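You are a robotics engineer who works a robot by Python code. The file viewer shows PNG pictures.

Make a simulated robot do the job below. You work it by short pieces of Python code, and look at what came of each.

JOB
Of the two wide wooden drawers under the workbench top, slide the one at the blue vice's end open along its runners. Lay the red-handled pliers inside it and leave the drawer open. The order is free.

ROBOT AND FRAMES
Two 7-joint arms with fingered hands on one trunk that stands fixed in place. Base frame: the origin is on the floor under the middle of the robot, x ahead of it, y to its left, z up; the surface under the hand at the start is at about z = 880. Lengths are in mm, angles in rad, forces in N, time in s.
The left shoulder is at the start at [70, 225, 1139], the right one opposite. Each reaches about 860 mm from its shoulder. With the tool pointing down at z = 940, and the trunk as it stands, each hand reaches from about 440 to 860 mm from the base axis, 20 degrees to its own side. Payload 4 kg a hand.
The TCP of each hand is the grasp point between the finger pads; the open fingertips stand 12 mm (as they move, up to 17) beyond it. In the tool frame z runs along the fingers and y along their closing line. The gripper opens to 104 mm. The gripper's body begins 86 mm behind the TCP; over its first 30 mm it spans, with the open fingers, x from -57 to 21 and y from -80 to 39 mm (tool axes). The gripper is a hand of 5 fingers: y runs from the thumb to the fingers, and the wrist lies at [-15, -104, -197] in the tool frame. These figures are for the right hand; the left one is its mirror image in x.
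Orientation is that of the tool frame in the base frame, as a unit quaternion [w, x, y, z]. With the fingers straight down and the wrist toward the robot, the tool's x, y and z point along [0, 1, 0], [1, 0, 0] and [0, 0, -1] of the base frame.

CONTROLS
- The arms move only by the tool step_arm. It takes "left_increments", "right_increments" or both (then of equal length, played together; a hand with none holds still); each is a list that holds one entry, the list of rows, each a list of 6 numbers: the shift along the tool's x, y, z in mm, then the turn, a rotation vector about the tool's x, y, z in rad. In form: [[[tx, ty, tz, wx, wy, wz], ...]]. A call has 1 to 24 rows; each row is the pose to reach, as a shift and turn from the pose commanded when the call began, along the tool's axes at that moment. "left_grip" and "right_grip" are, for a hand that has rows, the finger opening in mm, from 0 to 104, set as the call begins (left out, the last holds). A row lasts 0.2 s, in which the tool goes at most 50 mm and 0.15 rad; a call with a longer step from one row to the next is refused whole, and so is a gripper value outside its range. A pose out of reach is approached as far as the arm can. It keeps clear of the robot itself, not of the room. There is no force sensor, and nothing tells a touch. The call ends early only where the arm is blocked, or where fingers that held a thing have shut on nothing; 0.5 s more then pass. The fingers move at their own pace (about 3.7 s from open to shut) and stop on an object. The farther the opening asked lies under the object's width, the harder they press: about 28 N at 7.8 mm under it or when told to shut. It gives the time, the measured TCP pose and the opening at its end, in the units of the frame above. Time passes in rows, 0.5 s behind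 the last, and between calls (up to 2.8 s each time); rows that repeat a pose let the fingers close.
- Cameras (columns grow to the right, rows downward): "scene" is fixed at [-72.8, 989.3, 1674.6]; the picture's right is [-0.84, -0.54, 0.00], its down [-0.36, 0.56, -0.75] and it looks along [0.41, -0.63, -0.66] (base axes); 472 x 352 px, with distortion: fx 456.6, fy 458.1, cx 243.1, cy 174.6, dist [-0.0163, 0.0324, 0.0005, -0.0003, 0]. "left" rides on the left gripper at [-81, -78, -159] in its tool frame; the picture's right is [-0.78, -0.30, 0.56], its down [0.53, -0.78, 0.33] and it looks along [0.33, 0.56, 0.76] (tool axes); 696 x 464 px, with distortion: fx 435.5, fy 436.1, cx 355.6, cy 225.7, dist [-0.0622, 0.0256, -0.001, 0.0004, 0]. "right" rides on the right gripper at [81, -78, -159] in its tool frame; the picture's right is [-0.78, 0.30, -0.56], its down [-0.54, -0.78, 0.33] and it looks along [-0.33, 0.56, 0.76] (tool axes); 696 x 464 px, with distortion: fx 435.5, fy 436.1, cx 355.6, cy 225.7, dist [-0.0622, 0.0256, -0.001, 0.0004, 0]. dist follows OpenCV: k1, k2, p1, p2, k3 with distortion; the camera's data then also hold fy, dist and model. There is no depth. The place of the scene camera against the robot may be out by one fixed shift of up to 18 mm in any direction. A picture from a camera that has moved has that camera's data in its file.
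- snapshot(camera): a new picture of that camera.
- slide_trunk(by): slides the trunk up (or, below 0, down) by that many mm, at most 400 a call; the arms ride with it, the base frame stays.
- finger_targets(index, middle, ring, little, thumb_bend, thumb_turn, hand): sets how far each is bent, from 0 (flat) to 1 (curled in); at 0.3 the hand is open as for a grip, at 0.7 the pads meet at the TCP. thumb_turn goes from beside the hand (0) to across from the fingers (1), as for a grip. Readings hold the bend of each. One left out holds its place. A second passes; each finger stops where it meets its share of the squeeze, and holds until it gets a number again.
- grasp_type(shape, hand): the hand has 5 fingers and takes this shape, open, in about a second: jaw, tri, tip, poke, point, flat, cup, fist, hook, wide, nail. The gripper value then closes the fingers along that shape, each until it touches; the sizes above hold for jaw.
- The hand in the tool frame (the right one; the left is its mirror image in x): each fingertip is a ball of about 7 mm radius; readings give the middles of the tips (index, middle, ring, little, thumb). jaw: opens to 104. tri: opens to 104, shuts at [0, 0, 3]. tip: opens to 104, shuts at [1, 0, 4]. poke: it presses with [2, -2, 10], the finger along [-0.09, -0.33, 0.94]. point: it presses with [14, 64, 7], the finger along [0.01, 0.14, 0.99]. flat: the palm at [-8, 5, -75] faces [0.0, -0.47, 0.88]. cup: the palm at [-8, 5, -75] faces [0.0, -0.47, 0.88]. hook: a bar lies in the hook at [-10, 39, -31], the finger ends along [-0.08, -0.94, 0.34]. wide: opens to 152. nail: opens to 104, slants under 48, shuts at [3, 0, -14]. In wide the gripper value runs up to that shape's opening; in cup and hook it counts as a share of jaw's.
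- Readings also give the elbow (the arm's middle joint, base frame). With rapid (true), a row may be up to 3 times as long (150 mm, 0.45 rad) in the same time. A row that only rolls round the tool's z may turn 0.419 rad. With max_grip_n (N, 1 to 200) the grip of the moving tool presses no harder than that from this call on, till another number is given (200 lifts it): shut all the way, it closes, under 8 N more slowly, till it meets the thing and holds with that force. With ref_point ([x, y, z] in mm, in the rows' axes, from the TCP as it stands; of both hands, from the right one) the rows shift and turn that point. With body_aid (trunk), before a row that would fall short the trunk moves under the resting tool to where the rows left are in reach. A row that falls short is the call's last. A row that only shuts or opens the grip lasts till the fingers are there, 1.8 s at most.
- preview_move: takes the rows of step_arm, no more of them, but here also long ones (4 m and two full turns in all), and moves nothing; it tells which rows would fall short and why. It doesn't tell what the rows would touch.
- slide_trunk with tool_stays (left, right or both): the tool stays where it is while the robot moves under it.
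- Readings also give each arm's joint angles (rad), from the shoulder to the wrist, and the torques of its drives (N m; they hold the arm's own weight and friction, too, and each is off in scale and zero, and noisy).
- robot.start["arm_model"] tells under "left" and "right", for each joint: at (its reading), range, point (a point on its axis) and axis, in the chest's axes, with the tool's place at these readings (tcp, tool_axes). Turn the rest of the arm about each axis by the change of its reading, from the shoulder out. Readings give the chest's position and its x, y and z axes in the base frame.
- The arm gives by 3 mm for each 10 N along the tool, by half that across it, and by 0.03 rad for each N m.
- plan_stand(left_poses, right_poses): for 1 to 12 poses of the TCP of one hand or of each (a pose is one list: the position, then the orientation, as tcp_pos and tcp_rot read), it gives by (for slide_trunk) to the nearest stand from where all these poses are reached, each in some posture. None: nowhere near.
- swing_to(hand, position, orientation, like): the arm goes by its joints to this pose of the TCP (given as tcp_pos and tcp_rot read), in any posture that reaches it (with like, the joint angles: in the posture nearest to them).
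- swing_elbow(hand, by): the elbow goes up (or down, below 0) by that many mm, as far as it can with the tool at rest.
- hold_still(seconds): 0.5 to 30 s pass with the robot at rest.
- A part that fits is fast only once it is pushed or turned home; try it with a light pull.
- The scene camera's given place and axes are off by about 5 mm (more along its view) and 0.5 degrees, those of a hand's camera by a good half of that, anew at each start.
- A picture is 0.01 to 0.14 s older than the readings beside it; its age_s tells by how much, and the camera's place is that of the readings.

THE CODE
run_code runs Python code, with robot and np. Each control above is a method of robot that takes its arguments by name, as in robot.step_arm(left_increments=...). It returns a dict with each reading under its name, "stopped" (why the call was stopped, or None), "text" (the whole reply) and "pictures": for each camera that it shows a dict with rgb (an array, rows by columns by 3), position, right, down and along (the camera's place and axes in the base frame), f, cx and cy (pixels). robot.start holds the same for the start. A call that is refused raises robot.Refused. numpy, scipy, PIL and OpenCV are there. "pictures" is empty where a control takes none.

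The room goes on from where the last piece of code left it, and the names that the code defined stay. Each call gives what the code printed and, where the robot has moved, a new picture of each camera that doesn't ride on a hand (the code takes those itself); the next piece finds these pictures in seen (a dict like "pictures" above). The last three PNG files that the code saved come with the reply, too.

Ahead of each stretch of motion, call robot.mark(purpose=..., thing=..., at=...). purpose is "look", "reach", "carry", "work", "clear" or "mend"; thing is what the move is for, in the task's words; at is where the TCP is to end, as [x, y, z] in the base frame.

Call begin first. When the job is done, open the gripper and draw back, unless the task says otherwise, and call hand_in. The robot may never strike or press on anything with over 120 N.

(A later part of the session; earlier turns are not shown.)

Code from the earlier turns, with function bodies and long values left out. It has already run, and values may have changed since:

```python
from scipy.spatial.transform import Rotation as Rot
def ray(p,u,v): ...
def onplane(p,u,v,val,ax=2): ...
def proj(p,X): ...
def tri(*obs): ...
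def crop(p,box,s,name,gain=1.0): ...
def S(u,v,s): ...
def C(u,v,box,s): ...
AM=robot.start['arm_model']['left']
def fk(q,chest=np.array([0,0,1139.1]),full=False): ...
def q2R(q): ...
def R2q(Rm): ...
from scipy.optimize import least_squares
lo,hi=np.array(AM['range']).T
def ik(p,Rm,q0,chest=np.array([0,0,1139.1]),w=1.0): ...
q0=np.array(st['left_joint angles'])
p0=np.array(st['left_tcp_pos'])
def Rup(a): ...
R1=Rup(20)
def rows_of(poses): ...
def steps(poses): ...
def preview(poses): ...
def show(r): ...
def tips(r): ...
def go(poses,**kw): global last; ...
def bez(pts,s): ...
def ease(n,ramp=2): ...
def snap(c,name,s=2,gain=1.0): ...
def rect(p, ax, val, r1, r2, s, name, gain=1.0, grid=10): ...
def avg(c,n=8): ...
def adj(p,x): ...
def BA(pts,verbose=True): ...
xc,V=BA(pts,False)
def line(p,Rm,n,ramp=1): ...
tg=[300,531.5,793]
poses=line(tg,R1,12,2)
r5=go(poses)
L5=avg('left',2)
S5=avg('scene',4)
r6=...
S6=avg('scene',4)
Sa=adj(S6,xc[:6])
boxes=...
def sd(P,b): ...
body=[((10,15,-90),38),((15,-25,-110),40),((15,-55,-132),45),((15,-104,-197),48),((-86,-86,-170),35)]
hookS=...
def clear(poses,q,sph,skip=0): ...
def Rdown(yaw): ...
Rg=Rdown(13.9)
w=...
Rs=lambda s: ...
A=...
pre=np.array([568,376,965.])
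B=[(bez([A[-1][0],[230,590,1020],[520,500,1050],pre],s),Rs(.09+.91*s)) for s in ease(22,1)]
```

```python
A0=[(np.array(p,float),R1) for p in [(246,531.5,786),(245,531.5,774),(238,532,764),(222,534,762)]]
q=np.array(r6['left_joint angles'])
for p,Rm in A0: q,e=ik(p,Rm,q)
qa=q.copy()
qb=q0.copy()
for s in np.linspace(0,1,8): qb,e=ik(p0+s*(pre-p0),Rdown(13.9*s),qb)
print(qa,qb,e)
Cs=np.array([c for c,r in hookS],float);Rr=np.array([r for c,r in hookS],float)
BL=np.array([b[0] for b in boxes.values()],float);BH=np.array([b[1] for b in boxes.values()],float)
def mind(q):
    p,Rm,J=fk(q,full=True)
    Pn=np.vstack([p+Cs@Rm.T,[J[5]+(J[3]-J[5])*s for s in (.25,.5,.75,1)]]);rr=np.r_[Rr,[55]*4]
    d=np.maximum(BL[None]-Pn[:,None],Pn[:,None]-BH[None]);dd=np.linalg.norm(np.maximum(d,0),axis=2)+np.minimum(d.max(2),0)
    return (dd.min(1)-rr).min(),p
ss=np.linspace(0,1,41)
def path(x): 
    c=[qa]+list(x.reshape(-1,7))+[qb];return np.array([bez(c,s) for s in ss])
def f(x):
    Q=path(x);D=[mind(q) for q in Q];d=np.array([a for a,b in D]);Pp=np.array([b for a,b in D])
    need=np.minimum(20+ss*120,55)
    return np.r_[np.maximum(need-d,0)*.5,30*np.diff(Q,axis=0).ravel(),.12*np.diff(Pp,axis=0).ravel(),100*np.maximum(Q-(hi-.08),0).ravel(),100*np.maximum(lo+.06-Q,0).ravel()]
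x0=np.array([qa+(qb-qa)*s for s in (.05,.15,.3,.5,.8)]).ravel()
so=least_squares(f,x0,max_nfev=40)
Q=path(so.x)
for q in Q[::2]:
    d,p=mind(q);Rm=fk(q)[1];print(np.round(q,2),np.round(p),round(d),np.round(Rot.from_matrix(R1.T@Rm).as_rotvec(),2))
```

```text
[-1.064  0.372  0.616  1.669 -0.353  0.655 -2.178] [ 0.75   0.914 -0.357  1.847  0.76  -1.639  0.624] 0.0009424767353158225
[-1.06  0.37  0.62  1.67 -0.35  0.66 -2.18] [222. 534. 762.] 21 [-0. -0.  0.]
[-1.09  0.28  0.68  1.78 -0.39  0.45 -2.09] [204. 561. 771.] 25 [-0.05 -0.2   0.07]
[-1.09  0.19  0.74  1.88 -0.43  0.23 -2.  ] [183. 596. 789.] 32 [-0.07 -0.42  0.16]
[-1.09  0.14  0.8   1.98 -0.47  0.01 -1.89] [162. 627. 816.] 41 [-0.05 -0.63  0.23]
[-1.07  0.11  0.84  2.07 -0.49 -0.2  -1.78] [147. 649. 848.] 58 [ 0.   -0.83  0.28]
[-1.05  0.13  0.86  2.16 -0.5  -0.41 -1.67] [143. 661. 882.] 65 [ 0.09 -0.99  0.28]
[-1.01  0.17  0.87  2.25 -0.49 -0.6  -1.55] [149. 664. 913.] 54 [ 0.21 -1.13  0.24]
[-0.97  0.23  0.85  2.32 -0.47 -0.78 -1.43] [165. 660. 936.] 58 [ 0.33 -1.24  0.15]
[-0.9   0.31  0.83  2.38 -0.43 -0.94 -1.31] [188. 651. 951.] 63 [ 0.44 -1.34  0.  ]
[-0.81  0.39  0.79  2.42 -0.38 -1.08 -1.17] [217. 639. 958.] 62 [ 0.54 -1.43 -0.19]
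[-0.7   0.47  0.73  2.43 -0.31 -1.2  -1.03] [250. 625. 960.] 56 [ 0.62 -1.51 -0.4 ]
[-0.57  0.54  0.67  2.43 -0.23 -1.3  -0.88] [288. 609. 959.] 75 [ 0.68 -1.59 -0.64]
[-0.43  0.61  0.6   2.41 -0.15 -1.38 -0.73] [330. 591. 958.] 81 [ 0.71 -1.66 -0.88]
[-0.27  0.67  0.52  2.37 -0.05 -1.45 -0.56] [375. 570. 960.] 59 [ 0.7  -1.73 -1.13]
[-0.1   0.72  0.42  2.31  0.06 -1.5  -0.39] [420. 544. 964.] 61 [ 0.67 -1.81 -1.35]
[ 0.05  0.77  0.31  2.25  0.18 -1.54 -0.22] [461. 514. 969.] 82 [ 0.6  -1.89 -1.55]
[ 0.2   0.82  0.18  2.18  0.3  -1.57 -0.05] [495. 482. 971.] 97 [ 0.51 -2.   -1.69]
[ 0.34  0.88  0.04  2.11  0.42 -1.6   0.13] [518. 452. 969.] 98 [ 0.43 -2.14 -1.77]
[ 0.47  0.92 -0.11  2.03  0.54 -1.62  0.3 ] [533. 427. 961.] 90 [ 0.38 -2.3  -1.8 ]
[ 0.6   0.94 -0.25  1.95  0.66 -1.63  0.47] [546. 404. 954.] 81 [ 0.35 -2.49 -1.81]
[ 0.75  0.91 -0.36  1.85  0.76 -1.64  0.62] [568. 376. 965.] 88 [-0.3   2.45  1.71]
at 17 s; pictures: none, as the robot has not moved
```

```python
c=[qa]+list(so.x.reshape(-1,7))+[qb]
fs=np.linspace(0,1,601);F=[]
for s in fs:
    p,Rm=fk(bez(c,s));u=np.clip((s-.35)/.65,0,1)
    U,_,Vt=np.linalg.svd(Rm)
    F.append((p+np.array([0,0,25*np.sin(np.pi*u**1.3)**.7 if 0<u<1 else 0]),U@Vt))
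cost=np.r_[0,np.cumsum([max(np.linalg.norm(b[0]-a[0])/(22+40*min(s,.45)),Rot.from_matrix(a[1].T@b[1]).magnitude()/.135) for a,b,s in zip(F,F[1:],fs)])]
n=int(np.ceil(cost[-1]));print(n)
W=[F[min(np.searchsorted(cost,v),600)] for v in np.linspace(0,cost[-1],n+1)[1:]];W[-1]=(pre,Rg)
allp=A0+W
print(steps(allp).max(0),len(allp))
clear(allp,r6['left_joint angles'],hookS)
preview(allp[:24]);
preview(allp[3:16]+allp[16:][::-2][::-1]);
```

```text
31
[34.425  0.135] 35
0 [246. 532. 786.] [-1.09  0.41  0.63  1.77 -0.35  0.56 -2.13] 0.0 elb [-187.  367.  987.] -9 ('cup', 7)
1 [245. 532. 774.] [-1.06  0.4   0.61  1.73 -0.35  0.58 -2.15] 0.0 elb [-183.  365.  979.] 3 ('cup', 7)
2 [238. 532. 764.] [-1.05  0.39  0.6   1.69 -0.36  0.61 -2.16] 0.0 elb [-182.  361.  975.] 13 ('front', 6)
3 [222. 534. 762.] [-1.06  0.37  0.62  1.67 -0.35  0.66 -2.18] 0.0 elb [-187.  355.  978.] 21 ('cup', 7)
4 [211. 550. 767.] [-1.1   0.32  0.64  1.74 -0.34  0.52 -2.15] 0.0 elb [-198.  341.  983.] 23 ('cup', 6)
5 [200. 568. 774.] [-1.11  0.28  0.67  1.8  -0.32  0.4  -2.14] 0.0 elb [-205.  327.  986.] 27 ('cup', 6)
6 [188. 588. 784.] [-1.11  0.23  0.71  1.86 -0.3   0.27 -2.12] 0.0 elb [-209.  313.  985.] 32 ('cup', 19)
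7 [177. 606. 796.] [-1.11  0.19  0.75  1.91 -0.29  0.16 -2.11] 0.0 elb [-212.  300.  983.] 33 ('cup', 19)
8 [165. 623. 812.] [-1.09  0.15  0.79  1.96 -0.27  0.04 -2.09] 0.0 elb [-212.  287.  977.] 39 ('cup', 19)
9 [154. 638. 830.] [-1.06  0.11  0.83  2.02 -0.26 -0.08 -2.07] 0.0 elb [-209.  275.  969.] 49 ('cup', 19)
10 [146. 651. 853.] [-1.02  0.07  0.88  2.08 -0.25 -0.21 -2.05] 0.0 elb [-203.  265.  956.] 60 ('cup', 20)
11 [143. 660. 877.] [-0.96  0.05  0.93  2.15 -0.24 -0.33 -2.03] 0.0 elb [-192.  257.  940.] 64 ('cup', 20)
12 [145. 664. 900.] [-0.88  0.04  0.96  2.21 -0.23 -0.45 -2.  ] 0.0 elb [-177.  253.  921.] 59 ('front', 20)
13 [153. 664. 921.] [-0.79  0.03  0.98  2.27 -0.23 -0.56 -1.97] 0.0 elb [-157.  252.  900.] 53 ('front', 20)
14 [165. 660. 936.] [-0.7   0.03  0.99  2.32 -0.22 -0.66 -1.93] 0.0 elb [-134.  253.  881.] 58 ('front', 20)
15 [180. 654. 950.] [-0.61  0.05  0.99  2.37 -0.2  -0.77 -1.89] 0.0 elb [-110.  257.  864.] 67 ('front', 14)
16 [196. 647. 960.] [-0.52  0.06  0.97  2.4  -0.19 -0.86 -1.85] 0.0 elb [-83. 261. 848.] 67 ('front', 11)
17 [214. 640. 967.] [-0.42  0.07  0.95  2.43 -0.18 -0.95 -1.81] 0.0 elb [-55. 264. 835.] 72 ('front', 9)
18 [233. 632. 972.] [-0.32  0.08  0.93  2.45 -0.18 -1.03 -1.77] 0.0 elb [-23. 267. 825.] 67 ('front', 9)
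19 [252. 624. 974.] [-0.23  0.08  0.9   2.46 -0.17 -1.11 -1.72] 0.0 elb [  9. 268. 817.] 71 ('front', 9)
20 [273. 615. 976.] [-0.12  0.09  0.87  2.46 -0.17 -1.18 -1.68] 0.0 elb [ 42. 268. 813.] 81 ('front', 9)
21 [295. 606. 977.] [-0.03  0.08  0.84  2.45 -0.17 -1.24 -1.63] 0.0 elb [ 74. 267. 811.] 97 ('front', 9)
22 [318. 596. 979.] [ 0.08  0.08  0.81  2.44 -0.18 -1.31 -1.58] 0.0 elb [109. 264. 813.] 75 ('front', 24)
23 [343. 585. 980.] [ 0.18  0.06  0.79  2.42 -0.19 -1.37 -1.52] 0.0 elb [142. 259. 818.] 53 ('front', 24)
24 [369. 573. 983.] [ 0.28  0.05  0.76  2.39 -0.2  -1.42 -1.47] 0.0 elb [174. 253. 827.] 32 ('front', 25)
25 [394. 559. 985.] [ 0.37  0.02  0.73  2.36 -0.21 -1.47 -1.41] 0.0 elb [203. 246. 838.] 4 ('front', 25)
26 [421. 543. 989.] [ 0.47 -0.    0.71  2.32 -0.23 -1.52 -1.35] 0.0 elb [232. 237. 851.] -15 ('front', 25)
27 [448. 524. 992.] [ 0.56 -0.03  0.69  2.28 -0.25 -1.56 -1.28] 0.0 elb [257. 227. 867.] -12 ('front', 25)
28 [474. 502. 995.] [ 0.64 -0.07  0.68  2.23 -0.28 -1.61 -1.21] 0.0 elb [280. 215. 884.] 5 ('front', 25)
29 [498. 478. 995.] [ 0.72 -0.11  0.67  2.17 -0.31 -1.66 -1.13] 0.0 elb [299. 202. 902.] 26 ('front', 25)
30 [518. 453. 990.] [ 0.79 -0.15  0.66  2.11 -0.36 -1.71 -1.05] 0.0 elb [313. 189. 918.] 47 ('front', 25)
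31 [531. 431. 980.] [ 0.83 -0.18  0.67  2.04 -0.42 -1.74 -0.96] 0.0 elb [322. 177. 931.] 64 ('front', 25)
32 [540. 413. 970.] [ 0.87 -0.21  0.68  1.98 -0.47 -1.77 -0.87] 0.0 elb [329. 168. 942.] 79 ('front', 25)
33 [551. 396. 963.] [ 0.92 -0.23  0.7   1.91 -0.52 -1.79 -0.77] 0.0 elb [336. 161. 954.] 88 ('bench', 6)
34 [568. 376. 965.] [ 0.97 -0.26  0.73  1.85 -0.54 -1.8  -0.65] 0.0 elb [344. 153. 969.] 88 ('bench', 6)
[27.232  0.135] every row is in reach
left fingertips at the last pose, as now bent (base frame): [[374.0, 566.0, 972.0], [381.0, 578.0, 987.0], [379.0, 578.0, 1006.0], [374.0, 570.0, 1029.0], [384.0, 530.0, 938.0]]
[67.085  0.265] every row is in reach
left fingertips at the last pose, as now bent (base frame): [[601.0, 376.0, 982.0], [601.0, 395.0, 976.0], [591.0, 411.0, 981.0], [578.0, 427.0, 995.0], [627.0, 340.0, 1007.0]]
at 17 s; pictures: scene
```

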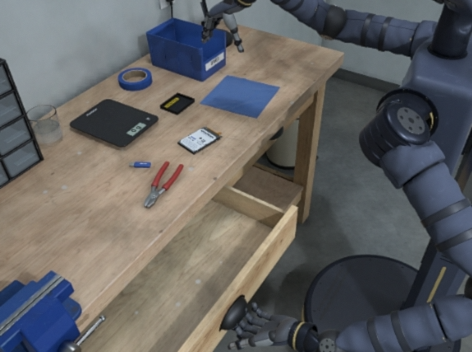

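```python
AX=np.array(AM['axis']);AX=AX/np.linalg.norm(AX,axis=1)[:,None];PT=np.array(AM['point']);AT=np.array(AM['at']);CH=np.array([0,0,1139.1])
def fkv(Q):
    n=len(Q);Rm=np.tile(np.eye(3),(n,1,1));t=np.zeros((n,3));J=[];Ax=[]
    for i in range(7):
        J.append(Rm@PT[i]+t+CH);Ax.append(Rm@AX[i])
        Ri=Rot.from_rotvec(AX[i][None]*(Q[:,i]-AT[i])[:,None]).as_matrix()
        t=t+np.einsum('nij,nj->ni',Rm,PT[i]-Ri@PT[i]);Rm=Rm@Ri
    T=Rm@np.array(AM['tcp'])+t+CH
    return T,Rm@np.array(AM['tool_axes']).T,np.stack(J,1),np.stack(Ax,1)
from scipy.special import comb
def bern(s,n): return np.stack([comb(n,k)*s**k*(1-s)**(n-k) for k in range(n+1)],1)
def dist(Pn,rr):
    d=np.maximum(BL-Pn[...,None,:],Pn[...,None,:]-BH);dd=np.linalg.norm(np.maximum(d,0),axis=-1)+np.minimum(d.max(-1),0)
    return (dd.min(-1)-rr).min(-1)
def f(x,ret=False):
    c=np.vstack([qa,x.reshape(-1,7)]);Q=bern(ss,len(c)-1)@c
    T,Rm,J,Ax=fkv(Q)
    dh=dist(T[:,None]+np.einsum('nij,kj->nki',Rm,Cs),Rr)
    da=dist(np.stack([J[:,5]+(J[:,3]-J[:,5])*s for s in (.25,.5,.75,1)],1),np.array([55,65,80,100]))
    Tm,_,Jm,Am=fkv((Q[1:]+Q[:-1])/2)
    Jac=np.concatenate([np.cross(Am,Tm[:,None]-Jm)/300,Am],2).transpose(0,2,1)
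    dq=np.diff(Q,axis=0);nv=np.linalg.svd(Jac)[2][:,-1];nul=nv*np.sum(nv*dq,1)[:,None]
    need=np.minimum(20+ss*120,55)
    if ret: return Q,T,Rm,J,dh,da,nul
    return np.r_[np.maximum(need-dh,0)*.5,np.maximum(need-da,0)*.5,20*dq.ravel(),.15*np.diff(T,axis=0).ravel(),25*np.diff(Rm,axis=0).ravel(),.4*np.diff(T,2,axis=0).ravel(),300*nul.ravel(),
      100*np.maximum(Q-(hi-.1),0).ravel(),100*np.maximum(lo+.06-Q,0).ravel(),5*(T[-1]-pre),1500*Rot.from_matrix(Rm[-1]@Rg.T).as_rotvec(),.15*max(1080-J[-1,3,2],0)]
so2=least_squares(f,np.r_[so.x,qb],max_nfev=300)
Q,T,Rm,J,dh,da,nul=f(so2.x,True);print(so2.cost,np.linalg.norm(nul,axis=1).sum())
for i in range(0,41,2): print(np.round(Q[i],2),np.round(T[i]),np.round(J[i,3]),round(dh[i]),round(da[i]),np.round(Rm[i]@np.array([0,.6,.8]),2))
```

```text
624.5302520051986 0.03872368827470482
[-1.06  0.37  0.62  1.67 -0.35  0.66 -2.18] [222. 534. 762.] [-187.  355.  978.] 21 231 [ 0.96  0.   -0.29]
[-1.07  0.22  0.7   1.72 -0.25  0.68 -2.15] [187. 552. 795.] [-204.  309.  974.] 27 259 [ 0.97  0.15 -0.17]
[-1.09  0.12  0.76  1.82 -0.14  0.63 -2.07] [169. 567. 830.] [-212.  279.  975.] 31 270 [ 0.96  0.28 -0.08]
[-1.1   0.08  0.81  1.94 -0.02  0.52 -1.96] [167. 584. 867.] [-216.  265.  978.] 35 270 [ 0.92  0.39 -0.02]
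[-1.1   0.07  0.86  2.07  0.09  0.35 -1.84] [177. 600. 902.] [-217.  265.  979.] 48 264 [ 0.89  0.46 -0.  ]
[-1.09  0.11  0.92  2.19  0.2   0.15 -1.73] [196. 611. 931.] [-214.  277.  977.] 49 256 [ 0.86  0.51 -0.02]
[-1.06  0.17  0.97  2.29  0.31 -0.08 -1.62] [223. 614. 952.] [-206.  298.  972.] 53 248 [ 0.84  0.53 -0.07]
[-1.01  0.26  1.01  2.36  0.41 -0.31 -1.51] [252. 611. 963.] [-191.  327.  963.] 60 237 [ 0.84  0.52 -0.14]
[-0.95  0.37  1.03  2.4   0.49 -0.54 -1.39] [283. 602. 966.] [-168.  361.  955.] 72 225 [ 0.84  0.5  -0.23]
[-0.86  0.49  1.03  2.41  0.57 -0.75 -1.26] [314. 590. 965.] [-138.  396.  948.] 88 214 [ 0.83  0.45 -0.32]
[-0.77  0.62  1.    2.39  0.64 -0.94 -1.11] [344. 576. 961.] [-102.  430.  945.] 105 204 [ 0.82  0.39 -0.41]
[-0.66  0.75  0.94  2.35  0.71 -1.08 -0.94] [374. 560. 959.] [-62. 462. 950.] 87 199 [ 0.81  0.33 -0.49]
[-0.54  0.87  0.85  2.29  0.77 -1.19 -0.75] [402. 543. 959.] [-22. 488. 961.] 74 189 [ 0.78  0.28 -0.56]
[-0.42  0.99  0.74  2.23  0.82 -1.26 -0.54] [428. 525. 962.] [ 14. 508. 978.] 72 181 [ 0.76  0.23 -0.61]
[-0.29  1.09  0.61  2.17  0.88 -1.3  -0.33] [450. 506. 965.] [ 44. 522. 997.] 84 176 [ 0.73  0.19 -0.65]
[-0.16  1.16  0.48  2.11  0.93 -1.31 -0.12] [469. 487. 969.] [  67.  531. 1014.] 95 172 [ 0.72  0.15 -0.68]
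[-0.03  1.2   0.34  2.07  0.97 -1.3   0.08] [485. 468. 973.] [  86.  535. 1026.] 102 168 [ 0.71  0.12 -0.7 ]
[ 0.12  1.21  0.19  2.04  0.99 -1.31  0.25] [499. 447. 975.] [ 103.  535. 1029.] 104 159 [ 0.7   0.08 -0.71]
[ 0.28  1.17  0.05  2.01  0.98 -1.35  0.4 ] [515. 426. 974.] [ 125.  529. 1021.] 103 139 [ 0.7   0.05 -0.72]
[ 0.49  1.07 -0.12  1.96  0.91 -1.45  0.51] [536. 403. 970.] [ 162.  513. 1006.] 96 107 [ 0.67  0.06 -0.74]
[ 0.74  0.9  -0.34  1.85  0.75 -1.65  0.62] [568. 376. 965.] [225. 480. 998.] 88 78 [ 0.58  0.14 -0.8 ]
at 17 s; pictures: none, as the robot has not moved
```

```python
c=np.vstack([qa,so2.x.reshape(-1,7)]);T,Rm,_,_=fkv(bern(fs,len(c)-1)@c)
F=[]
for s,p,M in zip(fs,T,Rm):
    U,_,Vt=np.linalg.svd(M);u=np.clip((s-.3)/.7,0,1)
    F.append((p+np.array([0,0,22*np.sin(np.pi*u**.75)**2]),U@Vt))
cost=np.r_[0,np.cumsum([max(np.linalg.norm(b[0]-a[0])/min(22+60*s,36,18+200*(1-s)),Rot.from_matrix(a[1].T@b[1]).magnitude()/.14) for a,b,s in zip(F,F[1:],fs)])]
n=int(np.ceil(cost[-1]))
W=[F[min(np.searchsorted(cost,v),600)] for v in np.linspace(0,cost[-1],n+1)[1:]];W[-1]=(pre,Rg)
allp=A0+W
print(steps(allp).max(0),len(allp))
clear(allp,r6['left_joint angles'],hookS)
preview(allp[:24]);
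preview(allp[3:18]+allp[18:][::-2][::-1]);
```

```text
[30.953  0.141] 32
0 [246. 532. 786.] [-1.09  0.41  0.63  1.77 -0.35  0.56 -2.13] 0.0 elb [-187.  367.  987.] -9 ('cup', 7)
1 [245. 532. 774.] [-1.06  0.4   0.61  1.73 -0.35  0.58 -2.15] 0.0 elb [-183.  365.  979.] 3 ('cup', 7)
2 [238. 532. 764.] [-1.05  0.39  0.6   1.69 -0.36  0.61 -2.16] 0.0 elb [-182.  361.  975.] 13 ('front', 6)
3 [222. 534. 762.] [-1.06  0.37  0.62  1.67 -0.35  0.66 -2.18] 0.0 elb [-187.  355.  978.] 21 ('cup', 7)
4 [206. 542. 775.] [-1.07  0.3   0.66  1.68 -0.31  0.68 -2.18] 0.0 elb [-195.  335.  975.] 19 ('cup', 6)
5 [191. 550. 791.] [-1.07  0.24  0.69  1.71 -0.26  0.68 -2.16] 0.0 elb [-202.  314.  974.] 26 ('cup', 19)
6 [177. 558. 810.] [-1.08  0.17  0.73  1.76 -0.2   0.67 -2.12] 0.0 elb [-208.  294.  974.] 30 ('cup', 19)
7 [169. 568. 831.] [-1.09  0.12  0.76  1.82 -0.13  0.63 -2.06] 0.0 elb [-213.  278.  976.] 31 ('cup', 19)
8 [166. 577. 853.] [-1.1   0.09  0.79  1.9  -0.06  0.57 -2.  ] 0.0 elb [-215.  268.  977.] 32 ('cup', 20)
9 [168. 588. 877.] [-1.1   0.07  0.82  1.98  0.01  0.48 -1.93] 0.0 elb [-217.  264.  979.] 40 ('cup', 17)
10 [176. 599. 901.] [-1.1   0.08  0.86  2.07  0.09  0.36 -1.85] 0.0 elb [-217.  265.  980.] 48 ('cup', 11)
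11 [189. 608. 922.] [-1.1   0.09  0.9   2.15  0.17  0.22 -1.77] 0.0 elb [-215.  272.  978.] 48 ('front', 11)
12 [207. 613. 942.] [-1.08  0.13  0.94  2.24  0.26  0.05 -1.69] 0.0 elb [-211.  285.  975.] 55 ('front', 11)
13 [229. 614. 955.] [-1.05  0.19  0.98  2.31  0.33 -0.13 -1.61] 0.0 elb [-203.  304.  970.] 54 ('front', 9)
14 [252. 611. 967.] [-1.02  0.27  1.02  2.37  0.41 -0.32 -1.51] 0.0 elb [-191.  329.  965.] 64 ('front', 9)
15 [276. 604. 975.] [-0.97  0.36  1.05  2.41  0.49 -0.51 -1.41] 0.0 elb [-175.  357.  960.] 77 ('front', 9)
16 [300. 595. 979.] [-0.92  0.47  1.08  2.43  0.56 -0.69 -1.3 ] 0.0 elb [-153.  389.  958.] 92 ('front', 9)
17 [324. 585. 981.] [-0.86  0.58  1.08  2.43  0.63 -0.85 -1.18] 0.0 elb [-127.  420.  958.] 109 ('front', 9)
18 [346. 575. 981.] [-0.8   0.68  1.06  2.41  0.69 -0.98 -1.05] 0.0 elb [-99. 447. 962.] 117 ('bench', 11)
19 [369. 563. 981.] [-0.73  0.8   1.03  2.37  0.75 -1.08 -0.91] 0.0 elb [-68. 473. 969.] 106 ('bench', 9)
20 [391. 550. 981.] [-0.66  0.9   0.97  2.32  0.8  -1.16 -0.76] 0.0 elb [-38. 494. 981.] 95 ('bench', 9)
21 [413. 536. 981.] [-0.58  1.01  0.9   2.27  0.85 -1.21 -0.6 ] 0.0 elb [ -9. 513. 998.] 90 ('bench', 9)
22 [432. 522. 982.] [-0.52  1.11  0.82  2.22  0.9  -1.23 -0.43] 0.0 elb [  15.  527. 1017.] 93 ('bench', 9)
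23 [449. 507. 982.] [-0.46  1.2   0.74  2.17  0.95 -1.23 -0.26] 0.0 elb [  35.  537. 1038.] 101 ('bench', 9)
24 [464. 493. 982.] [-0.42  1.29  0.67  2.13  0.99 -1.2  -0.08] 0.0 elb [  51.  545. 1059.] 107 ('bench', 5)
25 [477. 478. 982.] [-0.39  1.37  0.6   2.09  1.04 -1.16  0.09] 0.0 elb [  64.  550. 1081.] 110 ('bench', 5)
26 [488. 463. 981.] [-0.38  1.44  0.54  2.07  1.08 -1.1   0.26] 0.0 elb [  74.  553. 1103.] 111 ('bench', 5)
27 [500. 446. 980.] [-0.4   1.53  0.5   2.04  1.12 -1.02  0.44] 0.0 elb [  84.  555. 1128.] 109 ('bench', 6)
28 [515. 426. 977.] [-0.47  1.65  0.49  2.01  1.16 -0.92  0.65] 0.0 elb [ 101.  553. 1162.] 105 ('bench', 6)
29 [535. 404. 971.] [-0.6   1.82  0.52  1.96  1.19 -0.84  0.88] 0.0 elb [ 135.  542. 1204.] 97 ('bench', 6)
30 [553. 389. 967.] [-0.69  1.96  0.56  1.91  1.23 -0.83  1.02] 0.0 elb [ 170.  526. 1233.] 91 ('bench', 6)
31 [568. 376. 965.] [-0.76  2.09  0.59  1.85  1.27 -0.87  1.11] 0.0 elb [ 201.  506. 1253.] 88 ('bench', 6)
[27.821  0.141] every row is in reach
left fingertips at the last pose, as now bent (base frame): [[473.0, 480.0, 992.0], [484.0, 496.0, 998.0], [482.0, 508.0, 1012.0], [477.0, 519.0, 1034.0], [469.0, 429.0, 989.0]]
[56.003  0.276] every row is in reach
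left fingertips at the last pose, as now bent (base frame): [[601.0, 376.0, 982.0], [601.0, 395.0, 976.0], [591.0, 411.0, 981.0], [578.0, 427.0, 995.0], [627.0, 340.0, 1007.0]]
at 17 s; pictures: scene
```

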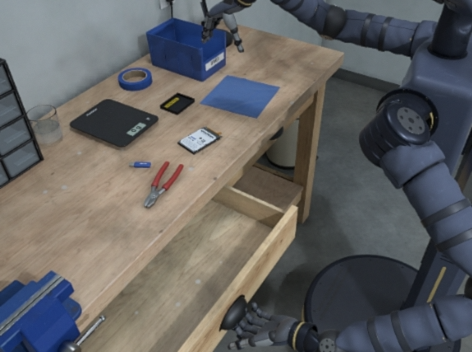

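```python
robot.mark(purpose='clear',thing="drawer at the blue vice's end",at=[float(v) for v in np.round(allp[12][0])])
r7=go(allp[:13])
clear(allp[13:],r7['left_joint angles'],hookS)
preview(allp[13:]);
```

```text
stopped None t 20.0
  tcp_pos [206.1, 612.7, 941.4]
  tcp_rot [0.615, -0.551, -0.125, -0.55]
  width 39.8
  shape hook
  bend [0.6, 0.52, 0.58, 0.68, 0.75, 0.13]
  fingertips [[-8.2, 32.8, -17.1], [11.1, 37.6, -11.1], [28.0, 31.3, -16.3], [46.9, 21.0, -29.7], [-49.0, 49.0, -41.3]]
  joint angles [-1.082, 0.131, 0.942, 2.238, 0.222, 0.056, -1.649]
  joint torques [-8.44, 3.24, 5.92, 4.83, 0.29, 1.16, -0.03]
  elbow [-212.1, 284.6, 975.7]
  chest [-0.1, 0.3, 1139.2]
  err [-1.087 -0.433 -0.117] [-0.004 -0.001  0.   ]
0 [229. 614. 955.] [-1.05  0.19  0.98  2.31  0.3  -0.12 -1.57] 0.0 elb [-204.  304.  971.] 54 ('front', 9)
1 [252. 611. 967.] [-1.03  0.27  1.02  2.37  0.38 -0.32 -1.47] 0.0 elb [-192.  330.  968.] 64 ('front', 9)
2 [276. 604. 975.] [-0.99  0.37  1.05  2.41  0.47 -0.5  -1.38] 0.0 elb [-177.  359.  965.] 77 ('front', 9)
3 [300. 595. 979.] [-0.94  0.48  1.08  2.43  0.55 -0.68 -1.27] 0.0 elb [-155.  392.  963.] 92 ('front', 9)
4 [324. 585. 981.] [-0.89  0.59  1.08  2.43  0.62 -0.83 -1.15] 0.0 elb [-129.  422.  964.] 109 ('front', 9)
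5 [346. 575. 981.] [-0.82  0.7   1.07  2.41  0.68 -0.96 -1.03] 0.0 elb [-101.  450.  968.] 117 ('bench', 11)
6 [369. 563. 981.] [-0.76  0.81  1.04  2.37  0.74 -1.07 -0.89] 0.0 elb [-71. 475. 976.] 106 ('bench', 9)
7 [391. 550. 981.] [-0.69  0.92  0.99  2.32  0.8  -1.14 -0.74] 0.0 elb [-41. 497. 987.] 95 ('bench', 9)
8 [413. 536. 981.] [-0.62  1.03  0.92  2.27  0.86 -1.19 -0.58] 0.0 elb [ -11.  515. 1004.] 90 ('bench', 9)
9 [432. 522. 982.] [-0.56  1.13  0.85  2.22  0.91 -1.21 -0.41] 0.0 elb [  13.  529. 1023.] 93 ('bench', 9)
10 [449. 507. 982.] [-0.51  1.22  0.77  2.17  0.95 -1.21 -0.24] 0.0 elb [  33.  539. 1044.] 101 ('bench', 9)
11 [464. 493. 982.] [-0.47  1.3   0.7   2.13  1.   -1.18 -0.07] 0.0 elb [  49.  547. 1066.] 107 ('bench', 5)
12 [477. 478. 982.] [-0.45  1.38  0.65  2.09  1.04 -1.14  0.1 ] 0.0 elb [  62.  551. 1087.] 110 ('bench', 5)
13 [488. 463. 981.] [-0.45  1.45  0.6   2.07  1.08 -1.09  0.27] 0.0 elb [  73.  554. 1107.] 111 ('bench', 5)
14 [500. 446. 980.] [-0.47  1.53  0.56  2.04  1.12 -1.02  0.45] 0.0 elb [  84.  555. 1130.] 109 ('bench', 6)
15 [515. 426. 977.] [-0.52  1.64  0.55  2.01  1.16 -0.93  0.65] 0.0 elb [ 101.  553. 1160.] 105 ('bench', 6)
16 [535. 404. 971.] [-0.64  1.8   0.57  1.96  1.19 -0.86  0.87] 0.0 elb [ 135.  543. 1199.] 97 ('bench', 6)
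17 [553. 389. 967.] [-0.72  1.94  0.6   1.91  1.22 -0.85  1.01] 0.0 elb [ 169.  528. 1227.] 91 ('bench', 6)
18 [568. 376. 965.] [-0.78  2.07  0.63  1.85  1.26 -0.89  1.1 ] 0.0 elb [ 201.  508. 1247.] 88 ('bench', 6)
[30.953  0.141] every row is in reach
left fingertips at the last pose, as now bent (base frame): [[601.0, 376.0, 982.0], [601.0, 395.0, 976.0], [591.0, 411.0, 981.0], [577.0, 427.0, 995.0], [627.0, 340.0, 1007.0]]
at 20 s; pictures: scene
```

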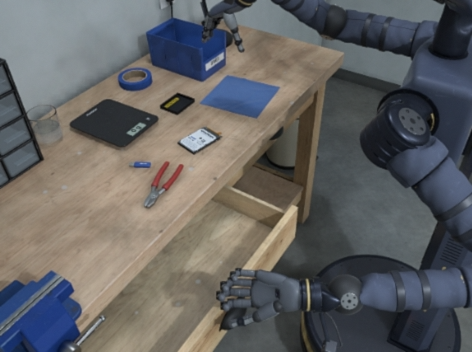

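```python
L7=avg('left',1)
robot.mark(purpose='reach',thing="red-handled pliers",at=[float(v) for v in pre])
r8=go(allp[13:])
if r8['stopped'] is None:
    r8=robot.grasp_type(shape='jaw',hand='left');show(r8)
L8=avg('left',3);S8=avg('scene',3)
crop(L8,(0,0,696,464),2,'l.png',1.2)
rect(adj(L8,xc[6:12]),2,886,(490,250),(720,500),5,'b.png',1.2,10)
```

```text
stopped None t 24.3
  tcp_pos [566.9, 376.7, 963.9]
  tcp_rot [-0.001, 0.615, 0.788, -0.002]
  width 39.8
  shape hook
  bend [0.6, 0.52, 0.58, 0.68, 0.75, 0.13]
  fingertips [[-8.2, 32.8, -17.1], [11.1, 37.6, -11.1], [28.0, 31.3, -16.3], [46.9, 21.0, -29.7], [-49.0, 49.0, -41.3]]
  joint angles [-0.661, 2.182, 0.422, 1.85, 1.325, -0.763, 1.15]
  joint torques [11.25, 7.65, 6.69, -2.01, -0.43, 0.6, -0.11]
  elbow [208.3, 491.6, 1280.5]
  chest [-0.0, 0.9, 1139.1]
  err [-1.1  0.7 -1.1] [-0.002  0.004  0.003]
stopped None t 25.2
  tcp_pos [567.1, 376.2, 963.9]
  tcp_rot [-0.001, 0.616, 0.788, -0.002]
  width 97.0
  shape jaw
  bend [0.31, 0.31, 0.33, 0.29, 0.32, 0.93]
  fingertips [[-5.8, 56.7, 3.4], [10.8, 57.1, 3.0], [27.4, 55.5, -0.4], [43.6, 57.8, -19.9], [-6.5, -53.9, 4.1]]
  joint angles [-0.661, 2.18, 0.421, 1.852, 1.323, -0.763, 1.15]
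  joint torques [11.13, 7.16, 6.72, -2.52, -0.32, 0.4, -0.17]
  elbow [202.9, 489.7, 1283.9]
  chest [0.1, -0.4, 1139.7]
at 25 s; pictures: scene, l.png, b.png
```

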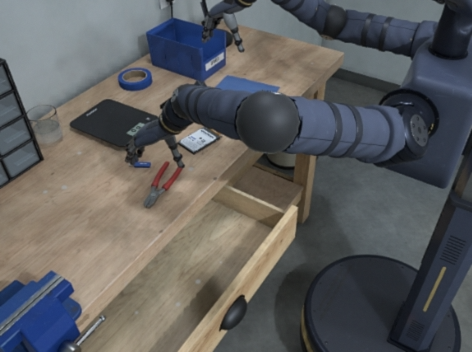

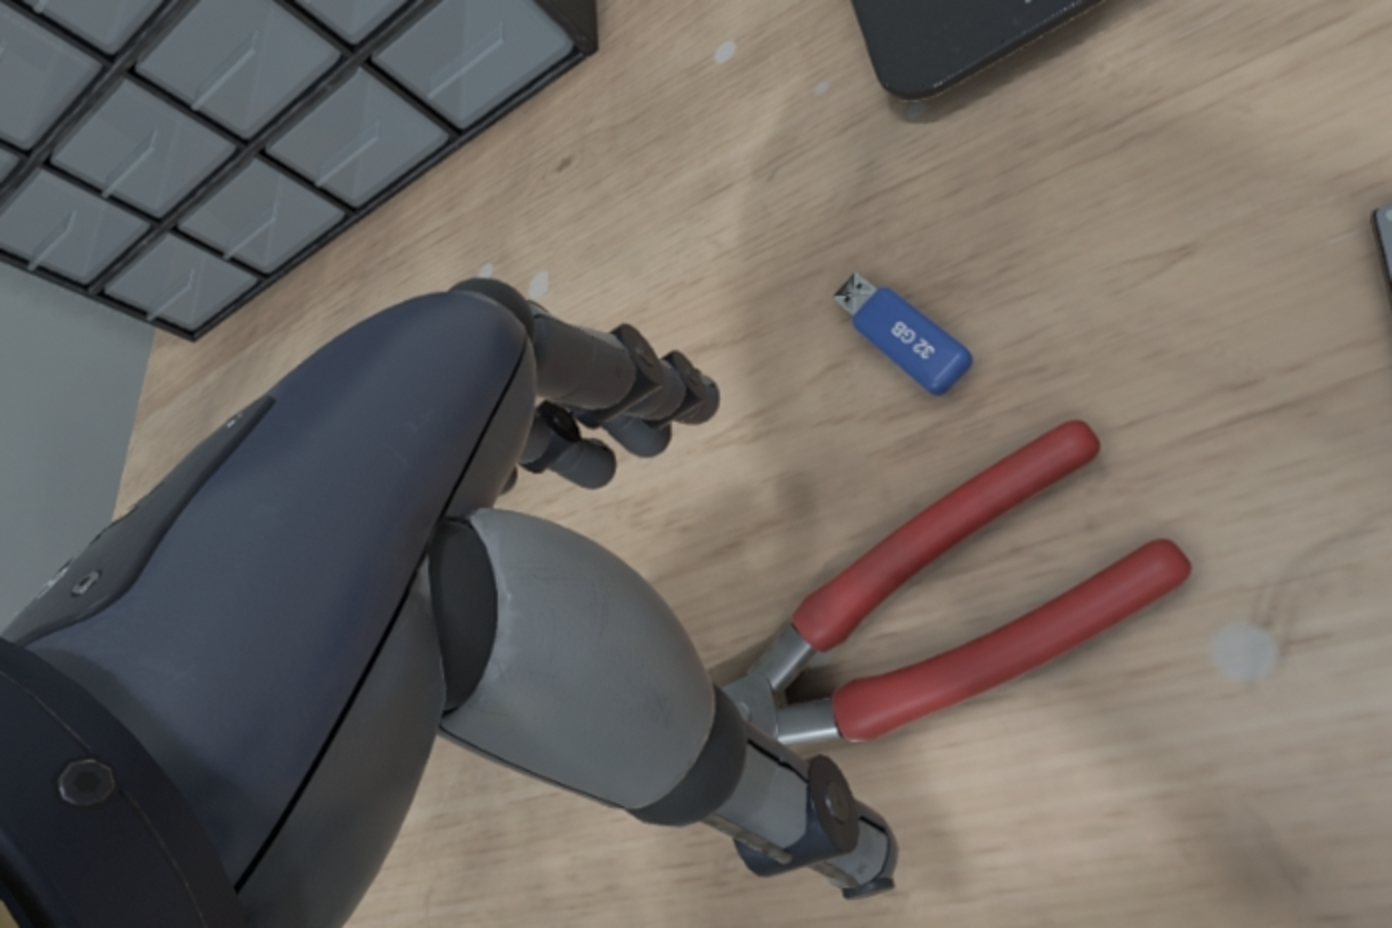

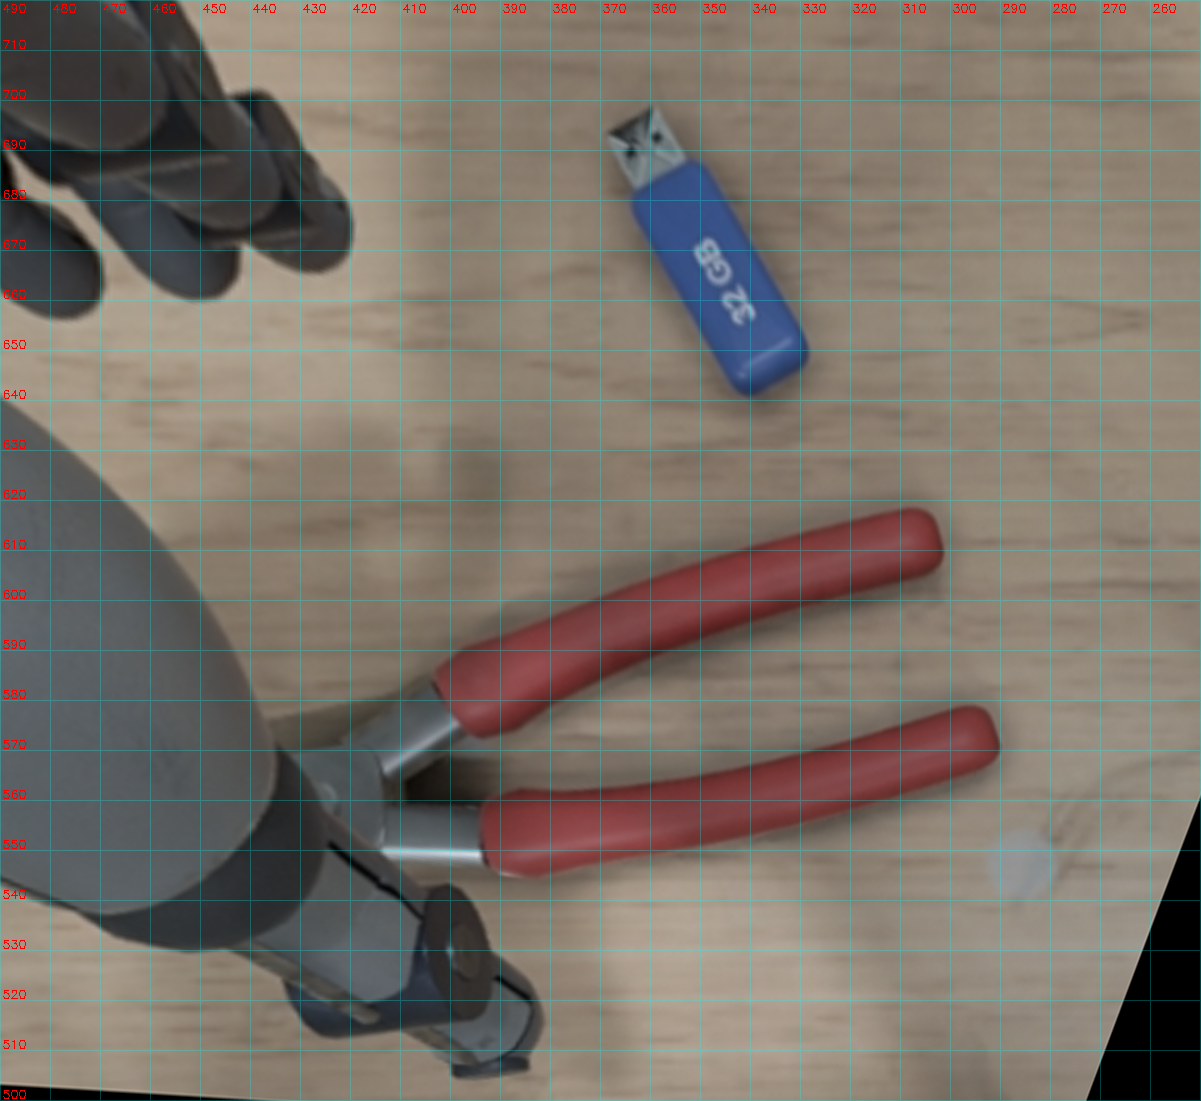

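```python
L8a=adj(L8,xc[6:12])
for a,b in [((1195,230),(1245,652)),((654,220),(539,284)),((758,42),(725,52)),((839,43),(822,88)),((649,143),(565,163))]:
    print(tri((V['L0'],*S(*a,2)),(L8a,*S(*b,2))))
print(tri((V['S'],*S(574,506,3)),(L8a,*S(1245,652,2))))
G=np.array([573,374,903.])
robot.mark(purpose='reach',thing="red-handled pliers",at=[573,374,895])
r9=go(line(G,Rg,5,1),left_grip=70);print(tips(r9))
L9=avg('left',3);S9=avg('scene',3)
crop(L9,(0,0,696,464),2,'l.png',1.2);crop(S9,(110,120,220,220),9,'s.png',1.2)
```

```text
(array([548.241, 285.671, 878.556]), [0.3, 0.3])
(array([779.765, 515.942, 878.284]), [0.2, 0.2])
(array([852.98 , 398.501, 878.616]), [0.1, 0.1])
(array([799.479, 358.029, 877.582]), [0.0, 0.0])
(array([847.762, 497.521, 878.003]), [0.2, 0.2])
(array([547.835, 285.294, 879.256]), [0.2, 0.2])
stopped None t 26.8
  tcp_pos [573.6, 373.4, 902.0]
  tcp_rot [-0.001, 0.616, 0.788, -0.002]
  width 70.4
  shape jaw
  bend [0.43, 0.43, 0.43, 0.44, 0.43, 0.99]
  fingertips [[-5.5, 40.6, 4.7], [11.8, 41.7, 3.5], [27.0, 42.0, 0.1], [43.0, 44.2, -12.2], [-0.1, -42.8, 2.6]]
  joint angles [-0.84, 2.204, 0.431, 1.826, 1.131, -0.67, 1.328]
  joint torques [11.1, 6.5, 6.81, -2.41, -0.35, 0.37, -0.14]
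  elbow [233.2, 486.8, 1262.3]
  chest [-0.0, -0.3, 1139.7]
  err [ 0.6 -0.6 -1. ] [-0.002  0.004  0.001]
[[614.308 377.854 897.127]
 [611.204 394.91  898.307]
 [607.84  409.74  901.692]
 [606.162 425.821 913.968]
 [532.08  362.967 899.588]]
at 27 s; pictures: scene, l.png, s.png
```

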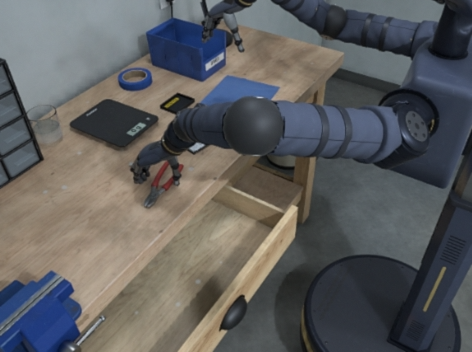

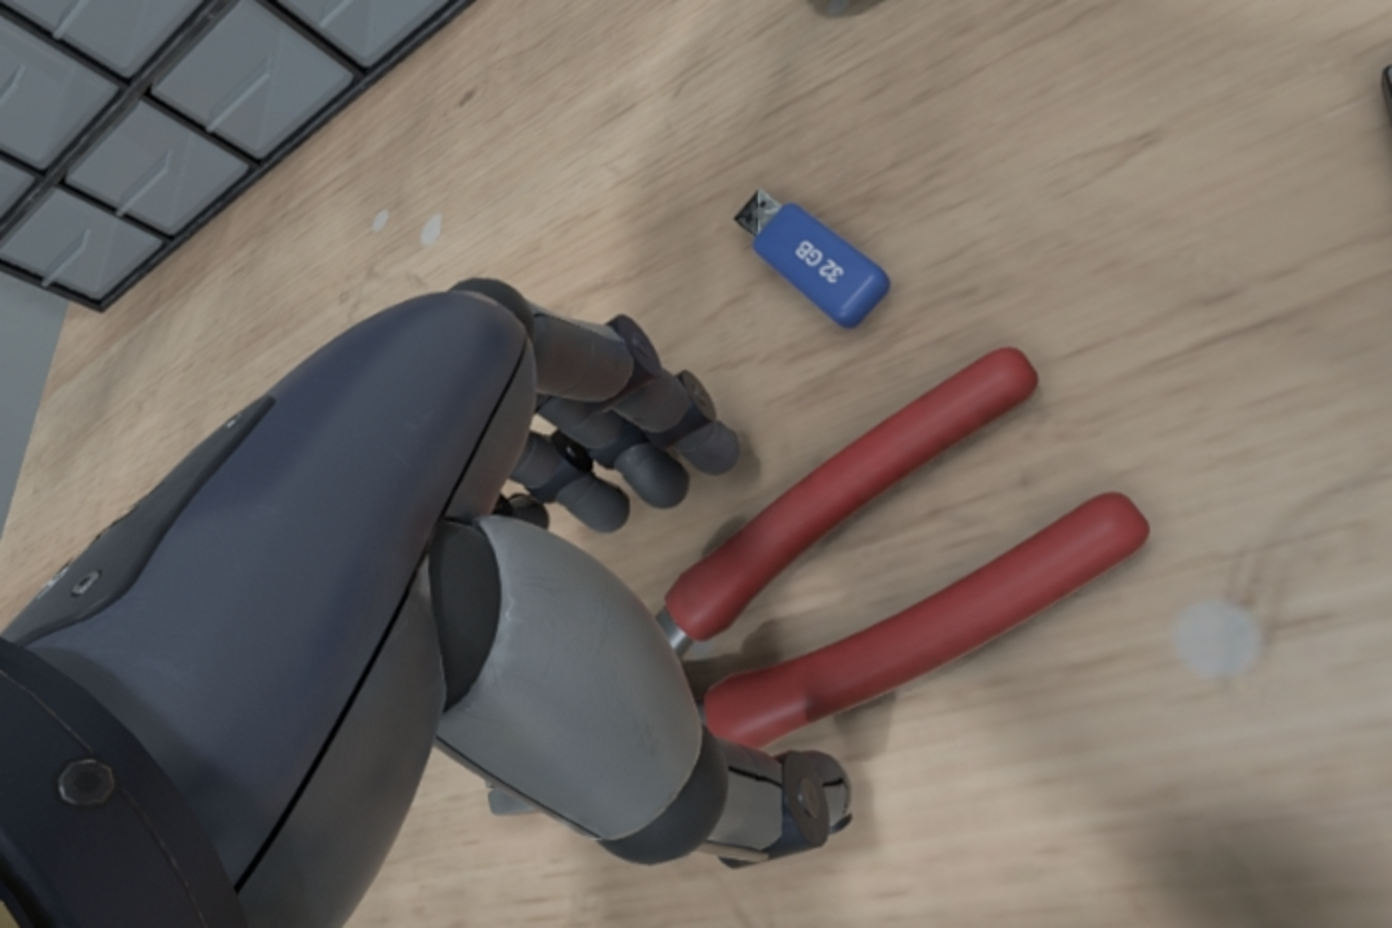

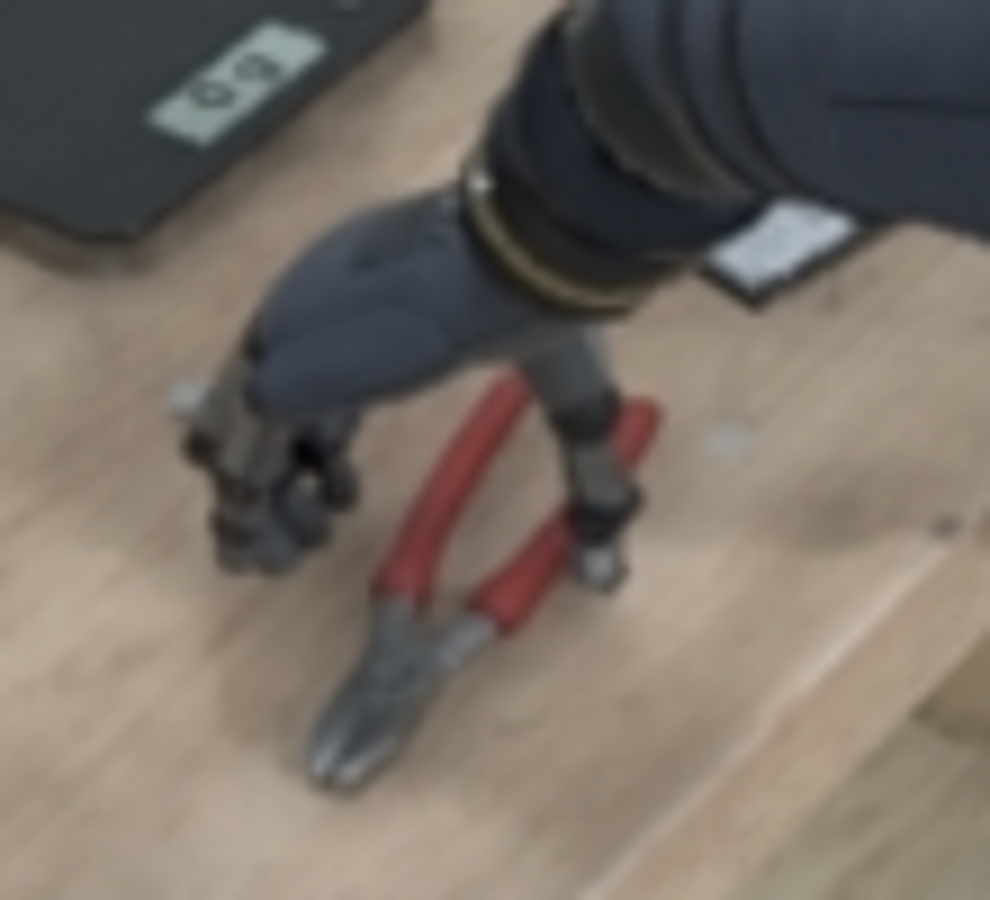

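```python
G=np.array([573,373,891.5])
robot.mark(purpose='reach',thing="red-handled pliers",at=[573,373,891.5])
r10=go([(G+[0,0,5],Rg),(G,Rg)],left_grip=62)
r10=go([(G,Rg)],left_grip=0,max_grip_n=22);print(tips(r10))
L10=avg('left',3);S10=avg('scene',3)
crop(L10,(0,0,696,464),2,'l.png',1.2);crop(S10,(110,120,220,220),9,'s.png',1.2)
```

```text
stopped None t 27.7
  tcp_pos [574.2, 372.7, 892.0]
  tcp_rot [0.0, 0.616, 0.788, 0.001]
  width 62.1
  shape jaw
  bend [0.47, 0.46, 0.46, 0.46, 0.46, 0.99]
  fingertips [[-6.2, 37.0, 3.7], [11.4, 38.3, 4.0], [26.8, 39.3, -0.9], [43.3, 41.0, -11.5], [-0.3, -38.3, 2.6]]
  joint angles [-0.871, 2.206, 0.438, 1.824, 1.091, -0.661, 1.367]
  joint torques [10.42, 5.55, 5.76, -1.96, -0.26, 0.32, -0.18]
  elbow [238.2, 485.3, 1257.7]
  chest [-0.3, -0.6, 1139.8]
  err [ 1.2 -0.3  0.5] [ 0.002 -0.001  0.001]
stopped None t 29.6
  tcp_pos [574.3, 372.7, 892.3]
  tcp_rot [0.0, 0.616, 0.788, 0.001]
  width 38.7
  shape jaw
  bend [0.54, 0.56, 0.6, 0.6, 0.55, 1.0]
  fingertips [[-5.8, 27.0, 3.2], [11.1, 26.2, 4.0], [27.4, 21.1, -0.1], [42.1, 22.7, -11.4], [-0.5, -32.1, 3.4]]
  joint angles [-0.871, 2.206, 0.438, 1.824, 1.093, -0.661, 1.363]
  joint torques [10.06, 5.73, 4.81, -1.51, 0.07, 0.29, -0.2]
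  elbow [239.8, 484.2, 1256.0]
  chest [-0.2, -0.7, 1139.7]
  err [ 1.3 -0.3  0.8] [ 0.002 -0.001  0.001]
[[601.906 373.594 889.135]
 [597.051 389.802 888.355]
 [588.162 404.383 892.467]
 [586.152 419.017 903.788]
 [543.274 364.472 888.849]]
at 30 s; pictures: scene, l.png, s.png
```

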